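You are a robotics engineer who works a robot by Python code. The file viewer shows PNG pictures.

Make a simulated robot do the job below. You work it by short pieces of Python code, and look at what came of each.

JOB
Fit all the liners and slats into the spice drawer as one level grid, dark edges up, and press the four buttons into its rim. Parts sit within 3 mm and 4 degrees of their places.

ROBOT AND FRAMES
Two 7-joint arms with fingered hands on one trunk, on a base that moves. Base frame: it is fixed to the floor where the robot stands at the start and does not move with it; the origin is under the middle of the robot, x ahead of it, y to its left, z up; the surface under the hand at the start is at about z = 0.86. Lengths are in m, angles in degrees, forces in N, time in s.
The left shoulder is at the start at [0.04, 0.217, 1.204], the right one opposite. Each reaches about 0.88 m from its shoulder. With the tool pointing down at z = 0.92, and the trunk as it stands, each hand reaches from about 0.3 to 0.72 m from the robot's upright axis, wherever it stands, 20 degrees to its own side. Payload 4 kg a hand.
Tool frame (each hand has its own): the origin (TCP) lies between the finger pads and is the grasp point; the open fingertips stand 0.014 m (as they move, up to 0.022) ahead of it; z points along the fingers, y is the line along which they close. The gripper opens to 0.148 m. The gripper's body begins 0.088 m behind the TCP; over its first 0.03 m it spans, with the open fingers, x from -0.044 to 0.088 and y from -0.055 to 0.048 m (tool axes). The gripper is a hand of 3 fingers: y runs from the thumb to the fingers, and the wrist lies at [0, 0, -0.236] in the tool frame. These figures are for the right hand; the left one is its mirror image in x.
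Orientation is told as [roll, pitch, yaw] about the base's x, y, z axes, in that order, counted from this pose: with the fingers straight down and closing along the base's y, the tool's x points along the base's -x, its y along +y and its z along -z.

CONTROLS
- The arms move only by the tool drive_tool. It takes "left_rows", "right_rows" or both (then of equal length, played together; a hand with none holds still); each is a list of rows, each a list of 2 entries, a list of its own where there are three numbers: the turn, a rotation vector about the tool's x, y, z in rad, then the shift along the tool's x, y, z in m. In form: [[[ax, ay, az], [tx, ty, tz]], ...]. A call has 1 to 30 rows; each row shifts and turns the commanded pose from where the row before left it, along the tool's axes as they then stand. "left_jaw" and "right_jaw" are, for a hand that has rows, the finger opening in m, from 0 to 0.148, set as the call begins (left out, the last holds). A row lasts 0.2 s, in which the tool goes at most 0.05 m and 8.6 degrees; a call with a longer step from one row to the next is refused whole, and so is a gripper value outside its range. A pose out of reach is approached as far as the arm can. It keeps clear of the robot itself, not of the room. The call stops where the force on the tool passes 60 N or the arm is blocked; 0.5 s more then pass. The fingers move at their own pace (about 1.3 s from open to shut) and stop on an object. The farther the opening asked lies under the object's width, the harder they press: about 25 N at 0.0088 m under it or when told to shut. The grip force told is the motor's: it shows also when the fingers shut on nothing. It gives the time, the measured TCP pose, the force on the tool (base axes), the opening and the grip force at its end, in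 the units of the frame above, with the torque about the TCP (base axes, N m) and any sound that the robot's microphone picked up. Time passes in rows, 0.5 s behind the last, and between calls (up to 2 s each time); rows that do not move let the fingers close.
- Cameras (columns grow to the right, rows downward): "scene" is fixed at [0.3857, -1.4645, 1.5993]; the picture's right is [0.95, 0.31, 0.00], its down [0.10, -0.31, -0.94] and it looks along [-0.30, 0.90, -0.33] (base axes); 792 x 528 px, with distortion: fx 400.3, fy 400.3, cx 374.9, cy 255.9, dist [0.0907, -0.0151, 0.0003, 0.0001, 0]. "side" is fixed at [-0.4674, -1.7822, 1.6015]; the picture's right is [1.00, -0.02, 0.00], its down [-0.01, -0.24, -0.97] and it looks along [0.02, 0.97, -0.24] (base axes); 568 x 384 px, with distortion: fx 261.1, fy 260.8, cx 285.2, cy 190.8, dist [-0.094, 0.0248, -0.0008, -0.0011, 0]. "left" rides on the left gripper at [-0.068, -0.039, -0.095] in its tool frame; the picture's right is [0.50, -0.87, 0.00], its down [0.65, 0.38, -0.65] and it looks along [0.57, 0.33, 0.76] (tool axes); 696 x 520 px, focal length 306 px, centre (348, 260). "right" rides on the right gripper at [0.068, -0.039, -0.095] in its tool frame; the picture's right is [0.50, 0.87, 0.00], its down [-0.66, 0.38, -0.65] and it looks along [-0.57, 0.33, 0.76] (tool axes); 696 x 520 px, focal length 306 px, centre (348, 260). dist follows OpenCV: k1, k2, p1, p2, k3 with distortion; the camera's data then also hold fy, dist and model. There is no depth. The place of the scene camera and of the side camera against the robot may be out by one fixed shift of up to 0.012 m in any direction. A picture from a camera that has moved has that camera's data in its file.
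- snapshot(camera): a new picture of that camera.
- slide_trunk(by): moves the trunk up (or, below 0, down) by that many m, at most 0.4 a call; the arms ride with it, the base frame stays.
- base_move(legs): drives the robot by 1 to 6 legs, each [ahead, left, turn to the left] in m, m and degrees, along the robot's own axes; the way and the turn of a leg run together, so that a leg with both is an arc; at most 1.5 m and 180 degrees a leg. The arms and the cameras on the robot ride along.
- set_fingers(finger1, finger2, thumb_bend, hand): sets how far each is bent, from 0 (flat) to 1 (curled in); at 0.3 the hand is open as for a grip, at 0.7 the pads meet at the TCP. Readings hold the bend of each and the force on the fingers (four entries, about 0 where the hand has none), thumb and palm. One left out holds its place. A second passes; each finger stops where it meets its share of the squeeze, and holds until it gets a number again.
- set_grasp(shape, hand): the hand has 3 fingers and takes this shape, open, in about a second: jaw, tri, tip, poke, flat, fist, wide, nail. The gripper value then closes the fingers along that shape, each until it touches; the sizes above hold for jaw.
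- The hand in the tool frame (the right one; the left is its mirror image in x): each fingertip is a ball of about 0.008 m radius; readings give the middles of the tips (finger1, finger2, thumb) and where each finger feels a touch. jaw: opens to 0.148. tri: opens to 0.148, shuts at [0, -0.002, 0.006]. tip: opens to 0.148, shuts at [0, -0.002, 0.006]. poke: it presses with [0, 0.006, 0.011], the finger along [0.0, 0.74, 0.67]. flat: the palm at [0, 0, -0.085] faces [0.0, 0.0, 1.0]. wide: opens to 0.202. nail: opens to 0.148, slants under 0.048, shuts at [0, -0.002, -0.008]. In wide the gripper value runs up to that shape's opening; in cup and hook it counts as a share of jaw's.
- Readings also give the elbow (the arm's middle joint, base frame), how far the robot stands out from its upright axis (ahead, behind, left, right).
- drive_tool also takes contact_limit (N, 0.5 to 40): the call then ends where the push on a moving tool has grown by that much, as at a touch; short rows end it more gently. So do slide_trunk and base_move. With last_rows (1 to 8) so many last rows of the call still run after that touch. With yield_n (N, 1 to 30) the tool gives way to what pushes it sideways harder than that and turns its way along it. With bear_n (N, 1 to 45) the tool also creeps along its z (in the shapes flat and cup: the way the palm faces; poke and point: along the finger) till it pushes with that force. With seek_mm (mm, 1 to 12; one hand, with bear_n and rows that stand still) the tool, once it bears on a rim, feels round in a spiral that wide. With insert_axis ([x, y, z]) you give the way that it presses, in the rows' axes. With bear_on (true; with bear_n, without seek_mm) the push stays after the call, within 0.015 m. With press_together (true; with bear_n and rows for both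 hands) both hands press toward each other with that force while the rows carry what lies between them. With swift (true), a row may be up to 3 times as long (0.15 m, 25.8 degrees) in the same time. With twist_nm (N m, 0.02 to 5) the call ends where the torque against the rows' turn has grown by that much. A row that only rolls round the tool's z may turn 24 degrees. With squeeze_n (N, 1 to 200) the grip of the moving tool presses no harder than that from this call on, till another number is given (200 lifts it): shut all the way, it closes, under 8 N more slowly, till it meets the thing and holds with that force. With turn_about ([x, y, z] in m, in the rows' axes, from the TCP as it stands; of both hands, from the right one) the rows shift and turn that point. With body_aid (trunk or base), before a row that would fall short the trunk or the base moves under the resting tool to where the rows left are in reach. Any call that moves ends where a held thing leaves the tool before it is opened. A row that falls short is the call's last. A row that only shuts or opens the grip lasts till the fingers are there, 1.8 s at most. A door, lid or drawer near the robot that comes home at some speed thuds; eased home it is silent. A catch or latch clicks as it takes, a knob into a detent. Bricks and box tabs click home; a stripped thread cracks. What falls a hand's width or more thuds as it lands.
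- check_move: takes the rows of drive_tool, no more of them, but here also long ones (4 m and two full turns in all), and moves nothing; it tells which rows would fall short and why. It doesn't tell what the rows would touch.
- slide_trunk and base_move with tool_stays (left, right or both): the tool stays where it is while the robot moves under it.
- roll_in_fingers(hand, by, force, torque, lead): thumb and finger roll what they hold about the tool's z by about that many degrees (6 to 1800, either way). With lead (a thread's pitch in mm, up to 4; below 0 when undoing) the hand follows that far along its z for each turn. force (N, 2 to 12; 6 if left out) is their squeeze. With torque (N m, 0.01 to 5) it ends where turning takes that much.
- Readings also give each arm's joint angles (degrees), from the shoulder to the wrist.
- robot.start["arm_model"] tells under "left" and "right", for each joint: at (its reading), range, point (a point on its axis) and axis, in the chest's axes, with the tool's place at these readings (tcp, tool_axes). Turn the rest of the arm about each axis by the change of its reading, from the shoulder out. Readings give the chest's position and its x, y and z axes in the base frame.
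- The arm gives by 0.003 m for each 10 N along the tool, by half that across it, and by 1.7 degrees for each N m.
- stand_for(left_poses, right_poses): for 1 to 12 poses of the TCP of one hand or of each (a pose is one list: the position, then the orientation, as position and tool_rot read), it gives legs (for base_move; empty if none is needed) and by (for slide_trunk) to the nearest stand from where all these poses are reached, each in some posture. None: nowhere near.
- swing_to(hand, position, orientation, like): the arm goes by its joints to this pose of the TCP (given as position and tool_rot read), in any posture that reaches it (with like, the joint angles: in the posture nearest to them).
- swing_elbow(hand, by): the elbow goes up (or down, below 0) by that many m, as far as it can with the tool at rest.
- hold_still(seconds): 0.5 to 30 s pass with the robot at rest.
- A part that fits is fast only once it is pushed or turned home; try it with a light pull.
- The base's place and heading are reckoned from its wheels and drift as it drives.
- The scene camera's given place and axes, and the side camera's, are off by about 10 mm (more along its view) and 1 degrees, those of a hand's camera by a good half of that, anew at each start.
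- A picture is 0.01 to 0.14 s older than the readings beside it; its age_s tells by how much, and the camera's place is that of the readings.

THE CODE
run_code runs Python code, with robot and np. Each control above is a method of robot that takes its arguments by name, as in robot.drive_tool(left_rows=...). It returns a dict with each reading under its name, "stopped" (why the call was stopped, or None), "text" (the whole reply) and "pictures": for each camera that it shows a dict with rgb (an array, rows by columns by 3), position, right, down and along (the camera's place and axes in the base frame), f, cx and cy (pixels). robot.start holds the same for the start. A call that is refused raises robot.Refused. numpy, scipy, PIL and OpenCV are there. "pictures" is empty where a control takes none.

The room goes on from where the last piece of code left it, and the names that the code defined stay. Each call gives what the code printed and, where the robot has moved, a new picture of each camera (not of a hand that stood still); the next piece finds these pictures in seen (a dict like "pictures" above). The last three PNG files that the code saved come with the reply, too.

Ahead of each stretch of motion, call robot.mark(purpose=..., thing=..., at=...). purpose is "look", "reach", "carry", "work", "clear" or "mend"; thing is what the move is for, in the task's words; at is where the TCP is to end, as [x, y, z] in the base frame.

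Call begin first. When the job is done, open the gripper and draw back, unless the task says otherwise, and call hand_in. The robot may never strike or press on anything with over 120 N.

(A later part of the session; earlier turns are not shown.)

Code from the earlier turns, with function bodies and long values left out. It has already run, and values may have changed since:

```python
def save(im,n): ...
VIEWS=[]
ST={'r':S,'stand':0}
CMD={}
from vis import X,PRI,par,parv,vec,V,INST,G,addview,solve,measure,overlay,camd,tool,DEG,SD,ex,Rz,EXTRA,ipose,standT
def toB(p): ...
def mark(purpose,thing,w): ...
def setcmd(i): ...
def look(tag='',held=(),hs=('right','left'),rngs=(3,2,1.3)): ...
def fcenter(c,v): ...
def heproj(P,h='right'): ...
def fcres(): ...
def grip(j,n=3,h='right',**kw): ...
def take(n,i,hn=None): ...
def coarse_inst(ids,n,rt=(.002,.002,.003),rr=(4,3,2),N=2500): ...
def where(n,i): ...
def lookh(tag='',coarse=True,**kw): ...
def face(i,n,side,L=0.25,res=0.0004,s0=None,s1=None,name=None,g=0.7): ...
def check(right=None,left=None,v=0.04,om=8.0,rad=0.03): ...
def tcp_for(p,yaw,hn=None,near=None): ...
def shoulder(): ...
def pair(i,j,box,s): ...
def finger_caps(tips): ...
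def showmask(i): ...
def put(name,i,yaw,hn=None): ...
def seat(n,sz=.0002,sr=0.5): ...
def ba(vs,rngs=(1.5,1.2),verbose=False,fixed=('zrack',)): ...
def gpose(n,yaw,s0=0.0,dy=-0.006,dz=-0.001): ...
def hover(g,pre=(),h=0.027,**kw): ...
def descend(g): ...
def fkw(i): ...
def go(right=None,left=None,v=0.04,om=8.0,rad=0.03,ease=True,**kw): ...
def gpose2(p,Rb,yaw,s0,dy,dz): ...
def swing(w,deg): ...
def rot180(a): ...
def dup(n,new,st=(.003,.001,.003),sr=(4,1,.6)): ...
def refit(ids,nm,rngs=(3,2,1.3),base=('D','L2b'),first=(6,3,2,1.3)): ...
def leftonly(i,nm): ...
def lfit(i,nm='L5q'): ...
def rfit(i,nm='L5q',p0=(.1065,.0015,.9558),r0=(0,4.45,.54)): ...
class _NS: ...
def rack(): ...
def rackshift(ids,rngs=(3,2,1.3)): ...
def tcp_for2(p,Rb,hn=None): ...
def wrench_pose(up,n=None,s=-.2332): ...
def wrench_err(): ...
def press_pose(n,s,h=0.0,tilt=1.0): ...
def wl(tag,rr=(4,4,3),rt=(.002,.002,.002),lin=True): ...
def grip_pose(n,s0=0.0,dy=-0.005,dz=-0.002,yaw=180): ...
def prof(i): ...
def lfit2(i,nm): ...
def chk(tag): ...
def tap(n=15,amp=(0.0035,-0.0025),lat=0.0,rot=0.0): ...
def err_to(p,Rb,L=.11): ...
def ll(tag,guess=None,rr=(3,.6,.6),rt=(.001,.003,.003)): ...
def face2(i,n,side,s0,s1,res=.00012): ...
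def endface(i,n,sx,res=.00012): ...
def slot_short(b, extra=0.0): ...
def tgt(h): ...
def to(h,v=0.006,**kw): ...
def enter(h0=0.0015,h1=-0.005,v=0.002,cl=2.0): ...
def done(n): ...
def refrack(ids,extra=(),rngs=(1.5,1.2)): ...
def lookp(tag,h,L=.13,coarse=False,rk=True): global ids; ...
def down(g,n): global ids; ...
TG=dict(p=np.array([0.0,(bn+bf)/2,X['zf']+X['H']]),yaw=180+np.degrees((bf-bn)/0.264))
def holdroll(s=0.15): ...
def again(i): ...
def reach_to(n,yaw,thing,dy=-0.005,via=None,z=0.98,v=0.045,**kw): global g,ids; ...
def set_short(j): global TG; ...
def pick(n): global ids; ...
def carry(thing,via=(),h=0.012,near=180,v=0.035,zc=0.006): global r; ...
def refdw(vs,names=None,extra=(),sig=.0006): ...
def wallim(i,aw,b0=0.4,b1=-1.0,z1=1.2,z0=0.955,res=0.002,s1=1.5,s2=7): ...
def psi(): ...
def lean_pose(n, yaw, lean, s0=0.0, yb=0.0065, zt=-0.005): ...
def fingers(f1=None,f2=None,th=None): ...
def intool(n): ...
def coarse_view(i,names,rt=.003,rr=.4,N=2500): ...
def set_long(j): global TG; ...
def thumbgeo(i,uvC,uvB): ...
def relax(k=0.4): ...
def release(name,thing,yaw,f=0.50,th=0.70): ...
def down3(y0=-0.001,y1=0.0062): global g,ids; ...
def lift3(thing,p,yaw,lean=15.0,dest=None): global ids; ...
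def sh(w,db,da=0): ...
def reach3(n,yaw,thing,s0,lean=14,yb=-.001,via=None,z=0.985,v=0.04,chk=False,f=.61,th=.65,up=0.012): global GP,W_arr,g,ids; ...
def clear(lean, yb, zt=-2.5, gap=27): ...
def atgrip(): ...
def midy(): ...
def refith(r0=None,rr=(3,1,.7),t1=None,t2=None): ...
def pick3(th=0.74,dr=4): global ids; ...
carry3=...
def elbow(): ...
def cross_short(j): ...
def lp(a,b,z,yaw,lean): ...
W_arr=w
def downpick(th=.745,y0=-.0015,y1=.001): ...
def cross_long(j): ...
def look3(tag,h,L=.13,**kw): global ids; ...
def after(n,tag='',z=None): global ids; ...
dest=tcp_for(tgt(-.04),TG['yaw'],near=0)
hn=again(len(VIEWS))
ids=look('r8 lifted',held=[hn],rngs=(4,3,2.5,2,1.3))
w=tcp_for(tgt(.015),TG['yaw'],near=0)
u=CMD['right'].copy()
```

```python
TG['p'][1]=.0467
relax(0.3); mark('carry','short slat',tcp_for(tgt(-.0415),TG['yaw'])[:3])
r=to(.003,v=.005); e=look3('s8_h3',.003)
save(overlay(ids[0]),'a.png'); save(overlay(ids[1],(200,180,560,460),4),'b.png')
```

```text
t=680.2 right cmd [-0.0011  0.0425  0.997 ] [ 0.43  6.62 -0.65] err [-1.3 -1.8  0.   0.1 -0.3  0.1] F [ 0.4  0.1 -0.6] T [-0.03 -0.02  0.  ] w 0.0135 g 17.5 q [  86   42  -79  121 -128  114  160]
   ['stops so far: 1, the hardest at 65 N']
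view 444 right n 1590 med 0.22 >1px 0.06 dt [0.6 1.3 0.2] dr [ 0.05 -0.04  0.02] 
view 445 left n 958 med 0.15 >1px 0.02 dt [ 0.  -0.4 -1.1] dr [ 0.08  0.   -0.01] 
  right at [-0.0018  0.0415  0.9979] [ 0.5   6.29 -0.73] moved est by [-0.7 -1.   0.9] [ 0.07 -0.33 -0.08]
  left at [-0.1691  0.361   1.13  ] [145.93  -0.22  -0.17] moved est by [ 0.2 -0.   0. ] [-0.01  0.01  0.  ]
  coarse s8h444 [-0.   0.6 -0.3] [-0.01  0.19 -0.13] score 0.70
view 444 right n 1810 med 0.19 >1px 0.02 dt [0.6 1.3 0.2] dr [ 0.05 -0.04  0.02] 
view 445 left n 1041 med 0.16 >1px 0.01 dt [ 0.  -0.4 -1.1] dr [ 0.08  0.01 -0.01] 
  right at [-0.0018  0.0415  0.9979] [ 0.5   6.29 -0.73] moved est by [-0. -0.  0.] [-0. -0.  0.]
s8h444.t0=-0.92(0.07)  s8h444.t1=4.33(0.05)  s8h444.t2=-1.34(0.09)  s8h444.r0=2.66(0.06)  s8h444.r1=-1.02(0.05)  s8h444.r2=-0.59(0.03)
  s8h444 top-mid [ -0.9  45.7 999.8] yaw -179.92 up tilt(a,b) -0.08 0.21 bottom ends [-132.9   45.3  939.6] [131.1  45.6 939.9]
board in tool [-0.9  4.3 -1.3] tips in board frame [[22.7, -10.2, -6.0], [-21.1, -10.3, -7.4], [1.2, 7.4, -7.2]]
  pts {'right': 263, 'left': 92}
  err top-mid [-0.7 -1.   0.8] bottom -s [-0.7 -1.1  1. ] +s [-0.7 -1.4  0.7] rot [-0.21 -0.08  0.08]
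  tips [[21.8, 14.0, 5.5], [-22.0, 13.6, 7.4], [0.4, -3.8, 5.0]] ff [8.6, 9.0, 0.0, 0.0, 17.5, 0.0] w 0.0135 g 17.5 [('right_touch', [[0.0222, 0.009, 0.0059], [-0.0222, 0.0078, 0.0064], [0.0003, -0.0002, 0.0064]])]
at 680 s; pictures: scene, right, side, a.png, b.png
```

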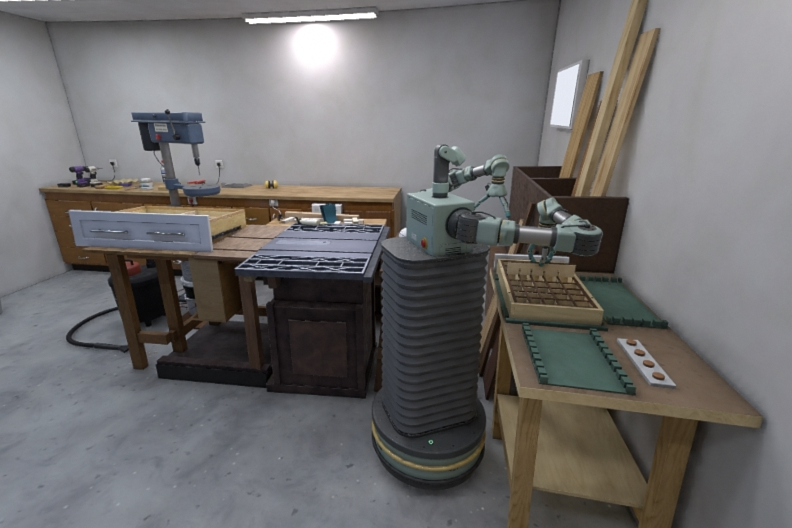

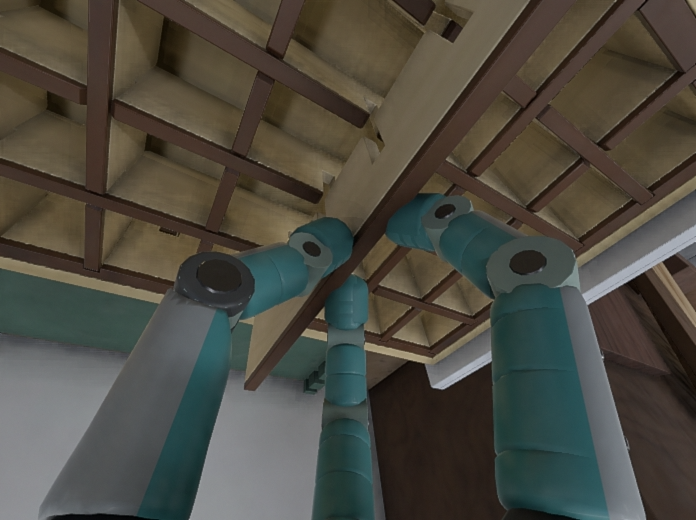

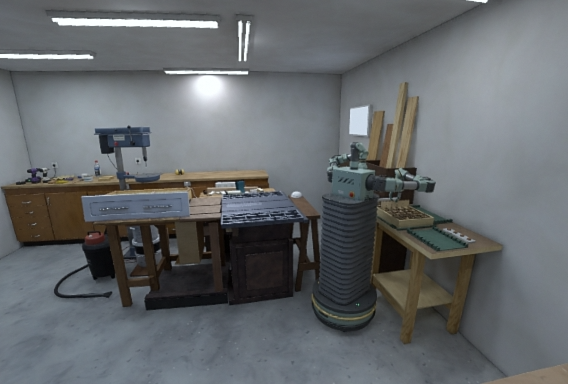

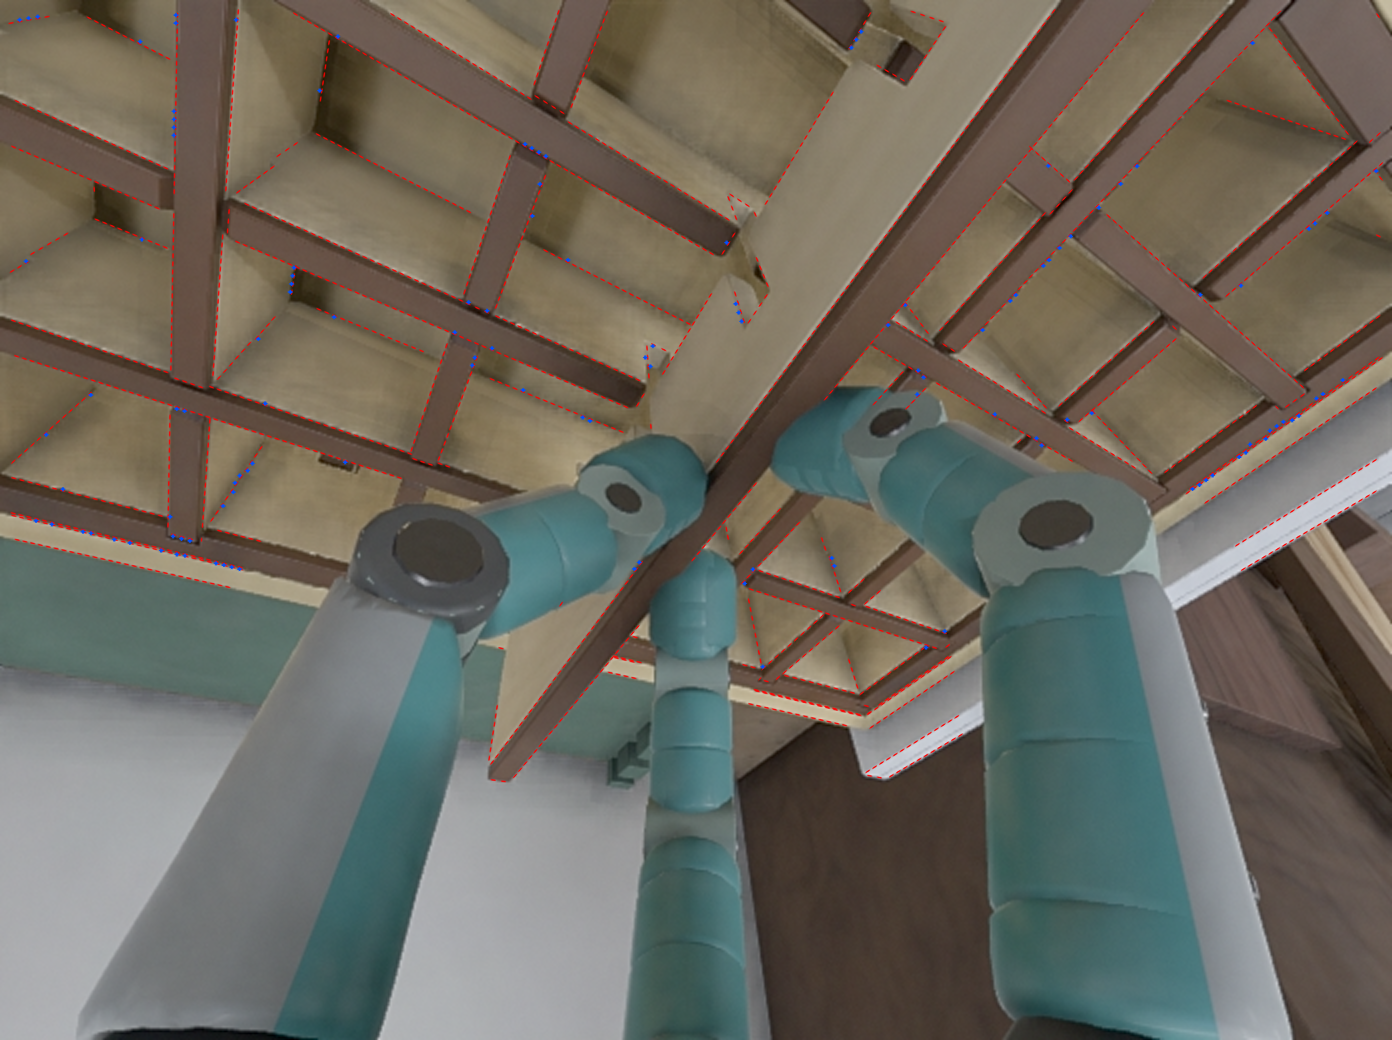

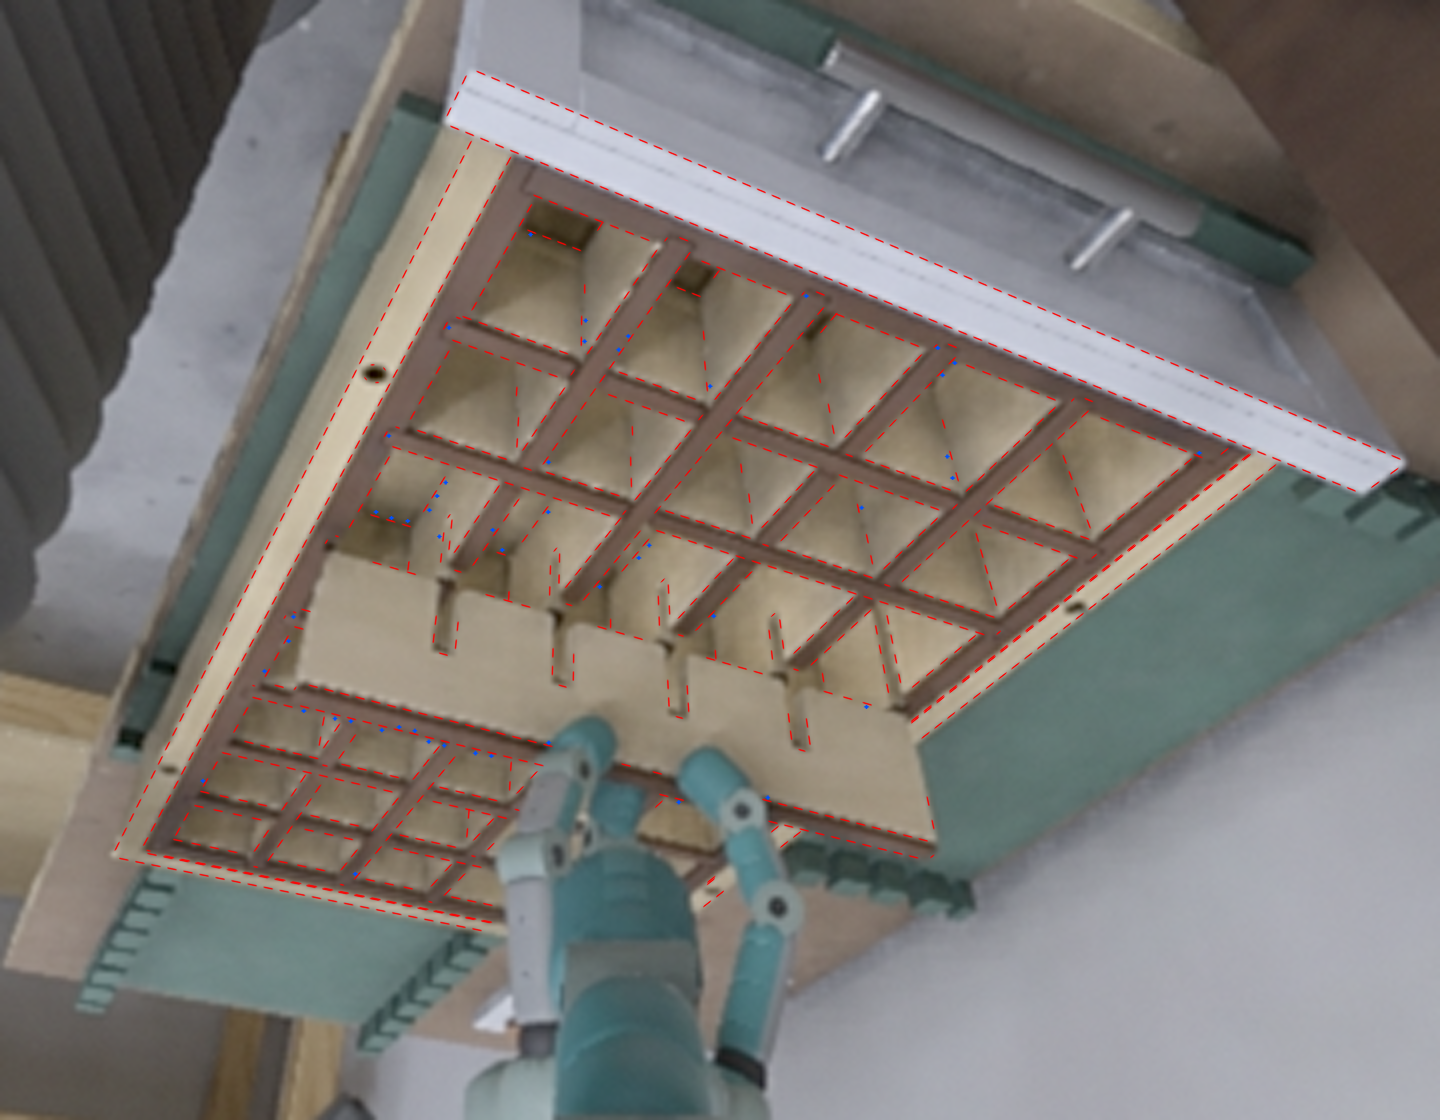

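```python
r=enter(h0=.0015,h1=-.004,v=.0015); e=look3('s8_in',-.004)
save(overlay(ids[1],(200,180,560,460),4),'b.png')
```

```text
t=682.1 right cmd [-0.0011  0.0425  0.9901] [ 0.41  6.49 -0.67] err [-0.3 -0.9  0.5  0.2 -0.1 -0.2] F [ 0.1  0.6 -0.8] T [-0.01 -0.02  0.03] w 0.0135 g 17.6 q [  85   42  -79  121 -129  113  160]
   ['stops so far: 1, the hardest at 65 N']
view 446 right n 1581 med 0.23 >1px 0.05 dt [ 1.   1.3 -0.3] dr [ 0.05 -0.09 -0.06] 
view 447 left n 983 med 0.15 >1px 0.02 dt [ 0.  -0.3 -1.2] dr [ 0.07 -0.01 -0.  ] 
  right at [-0.001   0.0418  0.9893] [ 0.5   6.35 -0.76] moved est by [ 0.1 -0.8 -0.7] [ 0.1  -0.14 -0.09]
  left at [-0.1691  0.3609  1.13  ] [145.94  -0.22  -0.17] moved est by [-0.  -0.1 -0.1] [ 0.01 -0.   -0.01]
  coarse s8h446 [-0.1  0.4 -0.7] [-0.14  0.08 -0.18] score 0.70
view 446 right n 1791 med 0.20 >1px 0.01 dt [ 1.   1.3 -0.3] dr [ 0.05 -0.09 -0.06] 
view 447 left n 1063 med 0.16 >1px 0.01 dt [ 0.  -0.3 -1.1] dr [ 0.08 -0.    0.  ] 
  right at [-0.001   0.0418  0.9894] [ 0.5   6.35 -0.76] moved est by [-0. -0.  0.] [-0. -0.  0.]
s8h446.t0=-0.93(0.07)  s8h446.t1=4.34(0.05)  s8h446.t2=-1.21(0.08)  s8h446.r0=2.31(0.07)  s8h446.r1=-0.99(0.05)  s8h446.r2=-0.70(0.03)
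  s8h446 top-mid [ -0.1  46.  991. ] yaw 179.98 up tilt(a,b) -0.12 -0.21 bottom ends [-132.    46.2  930.8] [132.   46.2 931.3]
board in tool [-0.9  4.3 -1.2] tips in board frame [[22.7, -10.1, -5.9], [-21.1, -10.3, -7.3], [1.2, 7.4, -7.1]]
  pts {'right': 261, 'left': 95}
  err top-mid [ 0.1 -0.7 -0.9] bottom -s [ 0.2 -0.5 -0.6] +s [ 0.2 -0.5 -1.2] rot [ 0.21 -0.12 -0.01]
  tips [[21.8, 14.0, 5.5], [-22.0, 13.6, 7.4], [0.4, -3.8, 5.0]] ff [8.7, 8.8, 0.0, 0.0, 17.4, 0.0] w 0.0135 g 17.6 [('right_touch', [[0.0219, 0.0092, 0.0059], [-0.0215, 0.0076, 0.0056], [0.0011, 0.0002, 0.0067]])]
at 682 s; pictures: scene, right, side, b.png
```

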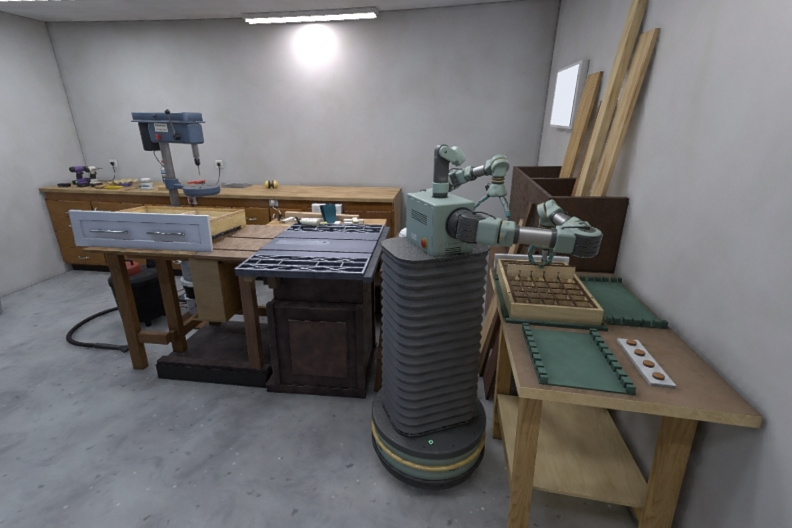

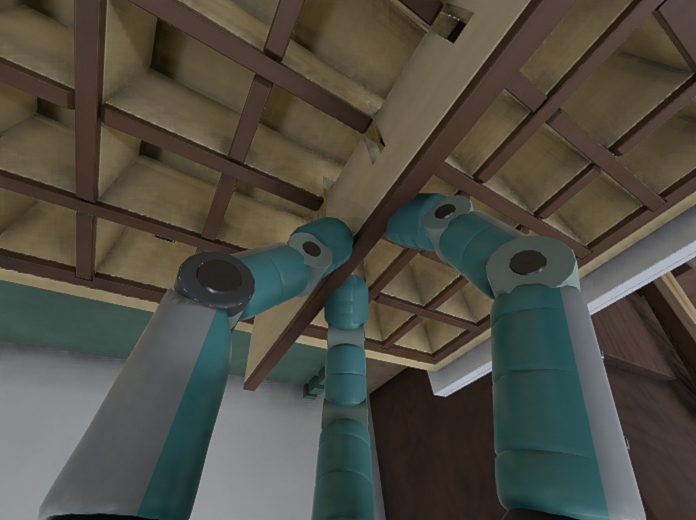

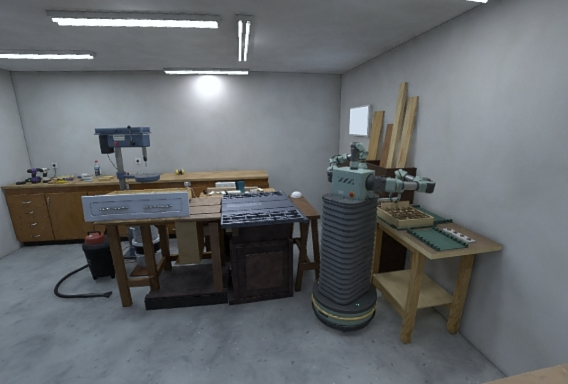

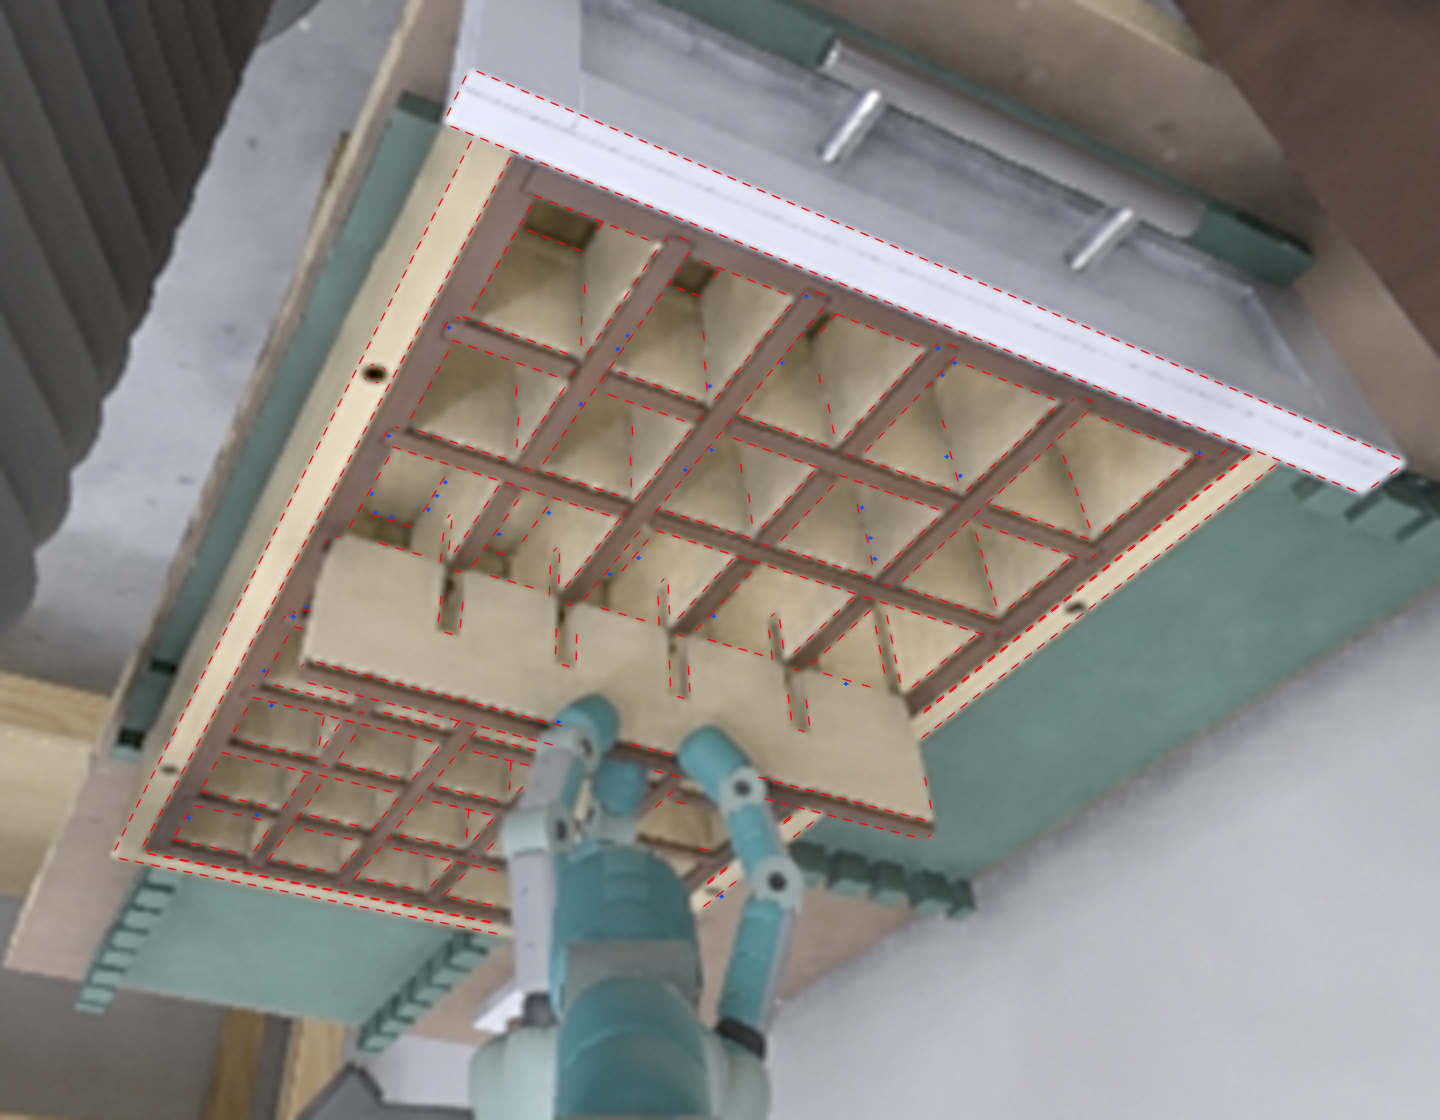

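```python
r=to(-.027,v=.006,contact_limit=3); e=look3('s8_half',-.027)
```

```text
t=683.8 right cmd [-0.0011  0.0425  0.9673] [ 0.51  6.14 -0.63] err [-0.3 -0.8 -0.2 -0.   0.1  0.1] F [ 0.3 -0.8 -1.7] T [-0.02  0.02  0.  ] w 0.0135 g 16.9 q [  82   42  -80  121 -132  111  161]
   ['stops so far: 1, the hardest at 65 N']
view 448 right n 1485 med 0.27 >1px 0.04 dt [0.9 1.6 0.1] dr [ 0.15  0.07 -0.01] 
view 449 left n 976 med 0.14 >1px 0.02 dt [ 0.  -0.3 -1.2] dr [ 0.07 -0.01 -0.01] 
  right at [-0.0007  0.0426  0.9667] [ 0.49  6.31 -0.73] moved est by [ 0.4  0.1 -0.5] [-0.02  0.17 -0.1 ]
  left at [-0.1691  0.361   1.13  ] [145.93  -0.22  -0.18] moved est by [0. 0. 0.] [-0.01  0.   -0.  ]
  coarse s8h448 [ 0.1 -0.1 -0.2] [0.23 0.1  0.02] score 0.64
view 448 right n 1707 med 0.23 >1px 0.01 dt [0.9 1.6 0.1] dr [ 0.15  0.07 -0.01] 
view 449 left n 1028 med 0.14 >1px 0.01 dt [ 0.  -0.3 -1.1] dr [ 0.08 -0.01 -0.01] 
  right at [-0.0007  0.0426  0.9667] [ 0.49  6.31 -0.73] moved est by [-0. -0.  0.] [-0.  0.  0.]
s8h448.t0=-0.88(0.08)  s8h448.t1=4.34(0.05)  s8h448.t2=-1.08(0.10)  s8h448.r0=2.50(0.08)  s8h448.r1=-1.05(0.06)  s8h448.r2=-0.57(0.03)
  s8h448 top-mid [  0.1  46.8 968.3] yaw -179.91 up tilt(a,b) -0.04 0.02 bottom ends [-131.8   46.6  908.2] [132.2  47.  908.4]
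board in tool [-0.9  4.3 -1.1] tips in board frame [[22.7, -10.2, -5.8], [-21.4, -9.3, -6.2], [1.3, 8.3, -7.9]]
  pts {'right': 249, 'left': 62}
  err top-mid [ 0.3  0.1 -0.6] bottom -s [ 0.4  0.3 -0.5] +s [ 0.4 -0.1 -0.7] rot [-0.02 -0.04  0.1 ]
  tips [[21.8, 14.0, 5.5], [-22.3, 12.7, 6.4], [0.6, -4.8, 5.8]] ff [8.6, 8.9, 0.0, 0.1, 17.5, 0.0] w 0.0135 g 16.9 [('right_touch', [[0.022, 0.0081, 0.0061], [-0.0222, 0.0084, 0.0063], [0.0003, 0.0, 0.0059]])]
at 684 s; pictures: scene, right, side
```

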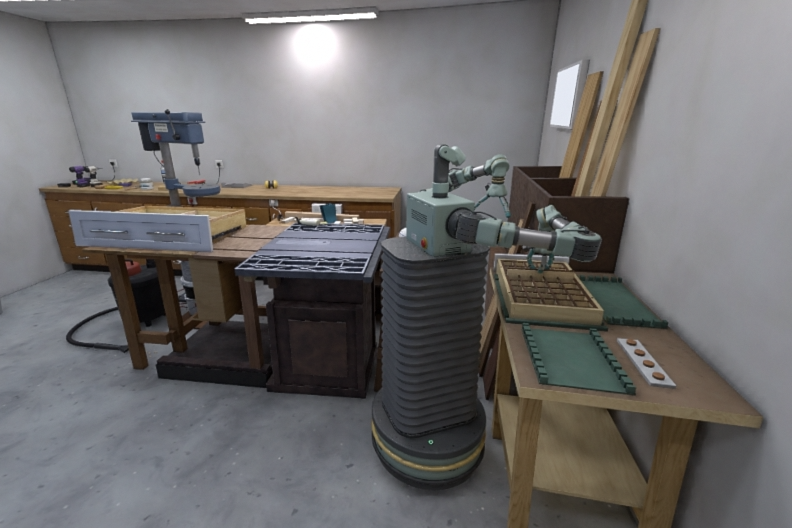

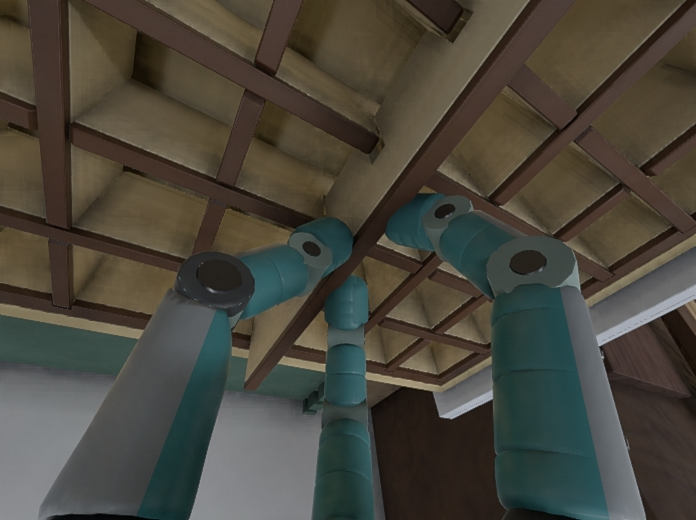

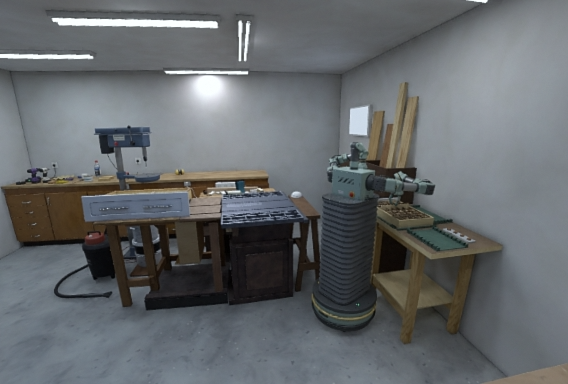

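```python
r=to(-.0415,v=.003,contact_limit=4); e=look3('s8_low',-.0415)
```

```text
t=685.4 right cmd [-0.001   0.0425  0.9529] [ 0.39  6.33 -0.7 ] err [-1.9 -1.3  8.1  0.2 -0.1 -0. ] F [ 0.4  0.2 -0.9] T [ 0.   -0.05 -0.04] w 0.0134 g 17.5 q [  82   42  -80  121 -132  111  162]
  STOP: stopped in row 6 (right hand): the force on the tool changed by as much as was asked; the commanded pose now lies on the row's line, as far along as the tool got
   ['stops so far: 1, the hardest at 65 N', "stopped in row 6 (right hand): the force on the tool changed by as much as was asked; the commanded pose now lies on the row's line, as far along as the tool got"]
view 450 right n 1472 med 0.29 >1px 0.06 dt [0.1 0.8 0.4] dr [0.06 0.06 0.02] 
view 451 left n 981 med 0.14 >1px 0.01 dt [ 0.1 -0.3 -1.3] dr [ 0.06 -0.01 -0.02] 
  right at [-0.0021  0.0427  0.9609] [ 0.48  6.3  -0.77] moved est by [ 0.9  1.4 -0. ] [-0.12  0.1  -0.04]
  left at [-0.1691  0.3609  1.1299] [145.92  -0.23  -0.18] moved est by [-0.  -0.1 -0.1] [-0.   -0.01 -0.01]
  coarse s8h450 [-0.5  0.2  0.2] [-0.26 -0.01  0.16] score 0.62
view 450 right n 1667 med 0.25 >1px 0.02 dt [0.1 0.8 0.4] dr [0.06 0.06 0.02] 
view 451 left n 1043 med 0.15 >1px 0.00 dt [ 0.1 -0.3 -1.3] dr [ 0.06 -0.02 -0.02] 
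  right at [-0.0021  0.0427  0.9609] [ 0.48  6.29 -0.76] moved est by [-0. -0.  0.] [ 0. -0.  0.]
s8h450.t0=-1.17(0.09)  s8h450.t1=4.05(0.06)  s8h450.t2=-1.39(0.12)  s8h450.r0=2.31(0.08)  s8h450.r1=-0.84(0.07)  s8h450.r2=-0.49(0.04)
  s8h450 top-mid [ -0.9  46.5 962.8] yaw -179.84 up tilt(a,b) -0.28 -0.15 bottom ends [-132.6   46.3  902.1] [131.4  47.1 903.5]
board in tool [-1.2  4.1 -1.4] tips in board frame [[23.0, -10.5, -6.0], [-21.1, -9.5, -6.6], [1.7, 8.0, -8.1]]
  pts {'right': 233, 'left': 66}
  err top-mid [-0.7 -0.2  8.4] bottom -s [-0.4  0.4  9. ] +s [-0.4 -0.4  7.7] rot [ 0.15 -0.29  0.17]
  tips [[21.8, 14.0, 5.5], [-22.3, 12.7, 6.4], [0.6, -4.8, 5.8]] ff [8.7, 8.9, 0.1, 0.1, 17.9, 0.1] w 0.0134 g 17.5 [('right_touch', [[0.0225, 0.0079, 0.006], [-0.0221, 0.0079, 0.006], [-0.0007, -0.0001, 0.0063]])]
at 685 s; pictures: scene, right, side
```

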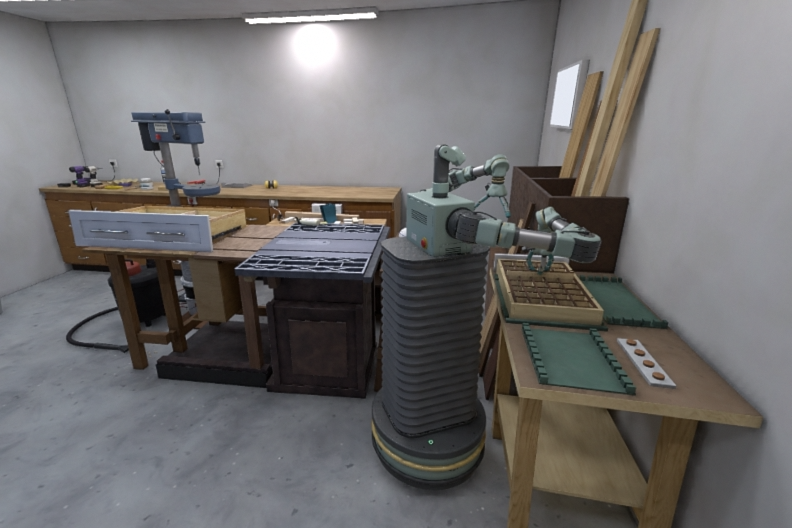

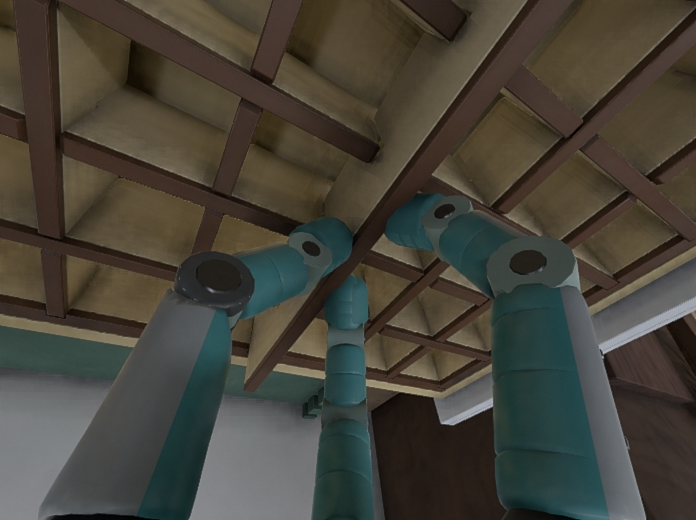

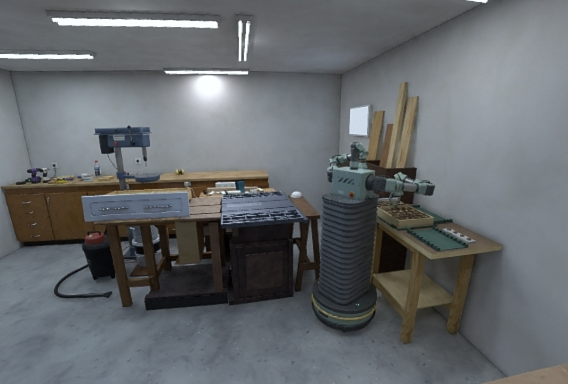

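```python
r=to(-.0415,v=.003,contact_limit=4); e=look3('s8_low2',-.0415)
```

```text
t=686.8 right cmd [-0.0013  0.0428  0.9526] [ 0.3   6.14 -0.5 ] err [-1.  -1.3 -0.3  0.2  0.   0.4] F [-0.5 -0.4  0.1] T [-0.04 -0.01  0.  ] w 0.0134 g 17.8 q [  80   42  -80  121 -132  110  161]
   ['stops so far: 1, the hardest at 65 N']
view 452 right n 1453 med 0.32 >1px 0.04 dt [0.4 0.6 0.1] dr [ 0.05  0.08 -0.04] 
view 453 left n 993 med 0.14 >1px 0.02 dt [ 0.1 -0.3 -1.3] dr [ 0.06 -0.01 -0.02] 
  right at [-0.0012  0.0428  0.9523] [ 0.43  6.17 -0.24] moved est by [ 0.1 -0.1 -0.3] [0.13 0.03 0.26]
  left at [-0.169   0.361   1.1299] [145.93  -0.23  -0.17] moved est by [ 0.1  0.1 -0. ] [ 0.01 -0.    0.01]
  coarse s8h452 [-0.1 -0.1 -0.6] [ 0.11 -0.24 -0.06] score 0.66
view 452 right n 1642 med 0.28 >1px 0.01 dt [0.4 0.6 0.1] dr [ 0.05  0.09 -0.05] 
view 453 left n 1043 med 0.14 >1px 0.01 dt [ 0.1 -0.3 -1.2] dr [ 0.07 -0.   -0.02] 
  right at [-0.0012  0.0428  0.9523] [ 0.43  6.17 -0.23] moved est by [-0.  0.  0.] [-0.    0.    0.01]
s8h452.t0=-1.24(0.12)  s8h452.t1=4.13(0.05)  s8h452.t2=-1.14(0.11)  s8h452.r0=2.35(0.07)  s8h452.r1=-1.02(0.06)  s8h452.r2=-0.59(0.04)
  s8h452 top-mid [ -0.   46.8 953.9] yaw -179.95 up tilt(a,b) 0.43 0.01 bottom ends [-132.5   46.6  894.9] [131.5  46.8 892.9]
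board in tool [-1.2  4.1 -1.1] tips in board frame [[23.0, -10.4, -5.8], [-21.1, -9.5, -6.3], [1.7, 8.1, -7.9]]
  pts {'right': 235, 'left': 61}
  err top-mid [ 0.2  0.1 -0.6] bottom -s [-0.3  0.2 -1.5] +s [-0.3 -0.1  0.4] rot [-0.01  0.43  0.05]
  tips [[21.8, 14.0, 5.5], [-22.3, 12.7, 6.4], [0.6, -4.8, 5.8]] ff [8.8, 8.8, 0.0, 0.0, 18.1, 0.0] w 0.0134 g 17.8 [('right_touch', [[0.0224, 0.0079, 0.0059], [-0.0214, 0.0075, 0.0058], [-0.0001, -0.0001, 0.0063]])]
at 687 s; pictures: scene, right, side
```

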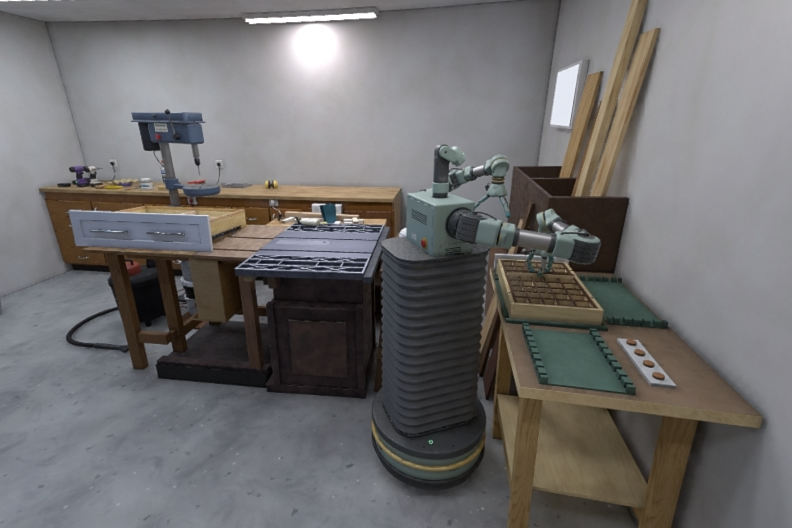

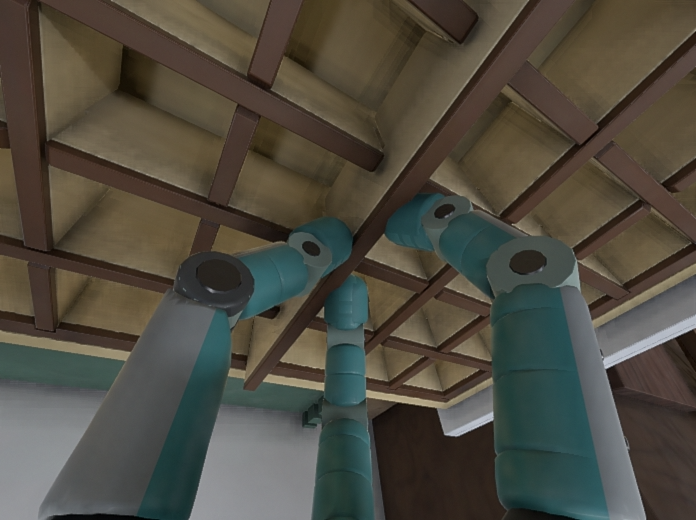

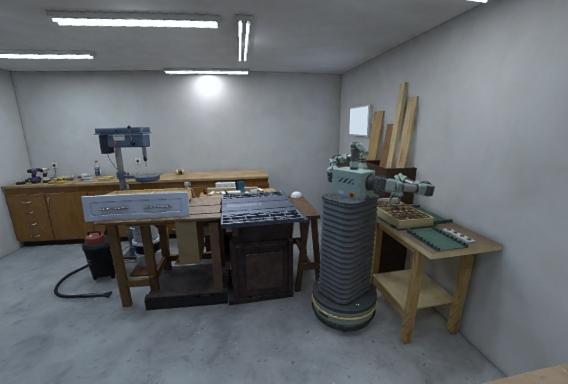

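```python
release('s8b','short slat',180,f=.575,th=.655)
```

```text
t=688.0 None bend [0.57, 0.57, 0.65] fingers F [0.3 0.2 0. ] T [-0.06 -0.02  0.02]
  tips [[27.9, 16.7, 6.8], [-28.4, 15.1, 5.7], [0.0, -17.0, 6.1]] ff [0.1, 0.0, 0.0, 0.0, 0.1, 0.0] w 0.0283 g 0.0 []
[]
view 454 right n 1466 med 0.30 >1px 0.04 dt [0.4 0.7 0.1] dr [ 0.05  0.09 -0.04] 
view 455 left n 1009 med 0.14 >1px 0.02 dt [ 0.1 -0.4 -1.2] dr [ 0.07 -0.01 -0.02] 
  right at [-0.0012  0.0431  0.9526] [ 0.44  6.19 -0.23] moved est by [-0.   0.4  0.4] [0.01 0.03 0.  ]
  left at [-0.169   0.361   1.1299] [145.92  -0.23  -0.17] moved est by [-0.1  0.1  0. ] [-0.01  0.   -0.  ]
view 454 right n 1644 med 0.27 >1px 0.01 dt [0.4 0.7 0.1] dr [ 0.05  0.1  -0.04] 
view 455 left n 1051 med 0.14 >1px 0.01 dt [ 0.1 -0.4 -1.2] dr [ 0.07 -0.01 -0.02] 
  s8b top-mid [ -0.1  46.5 935.4] yaw 179.80 up tilt(a,b) 0.02 -0.19 bottom ends [-132.1   47.2  875.4] [131.9  46.3 875.3]
  pts {'right': 211, 'left': 53}
at 688 s; pictures: scene, right, side, a.png, b.png
```

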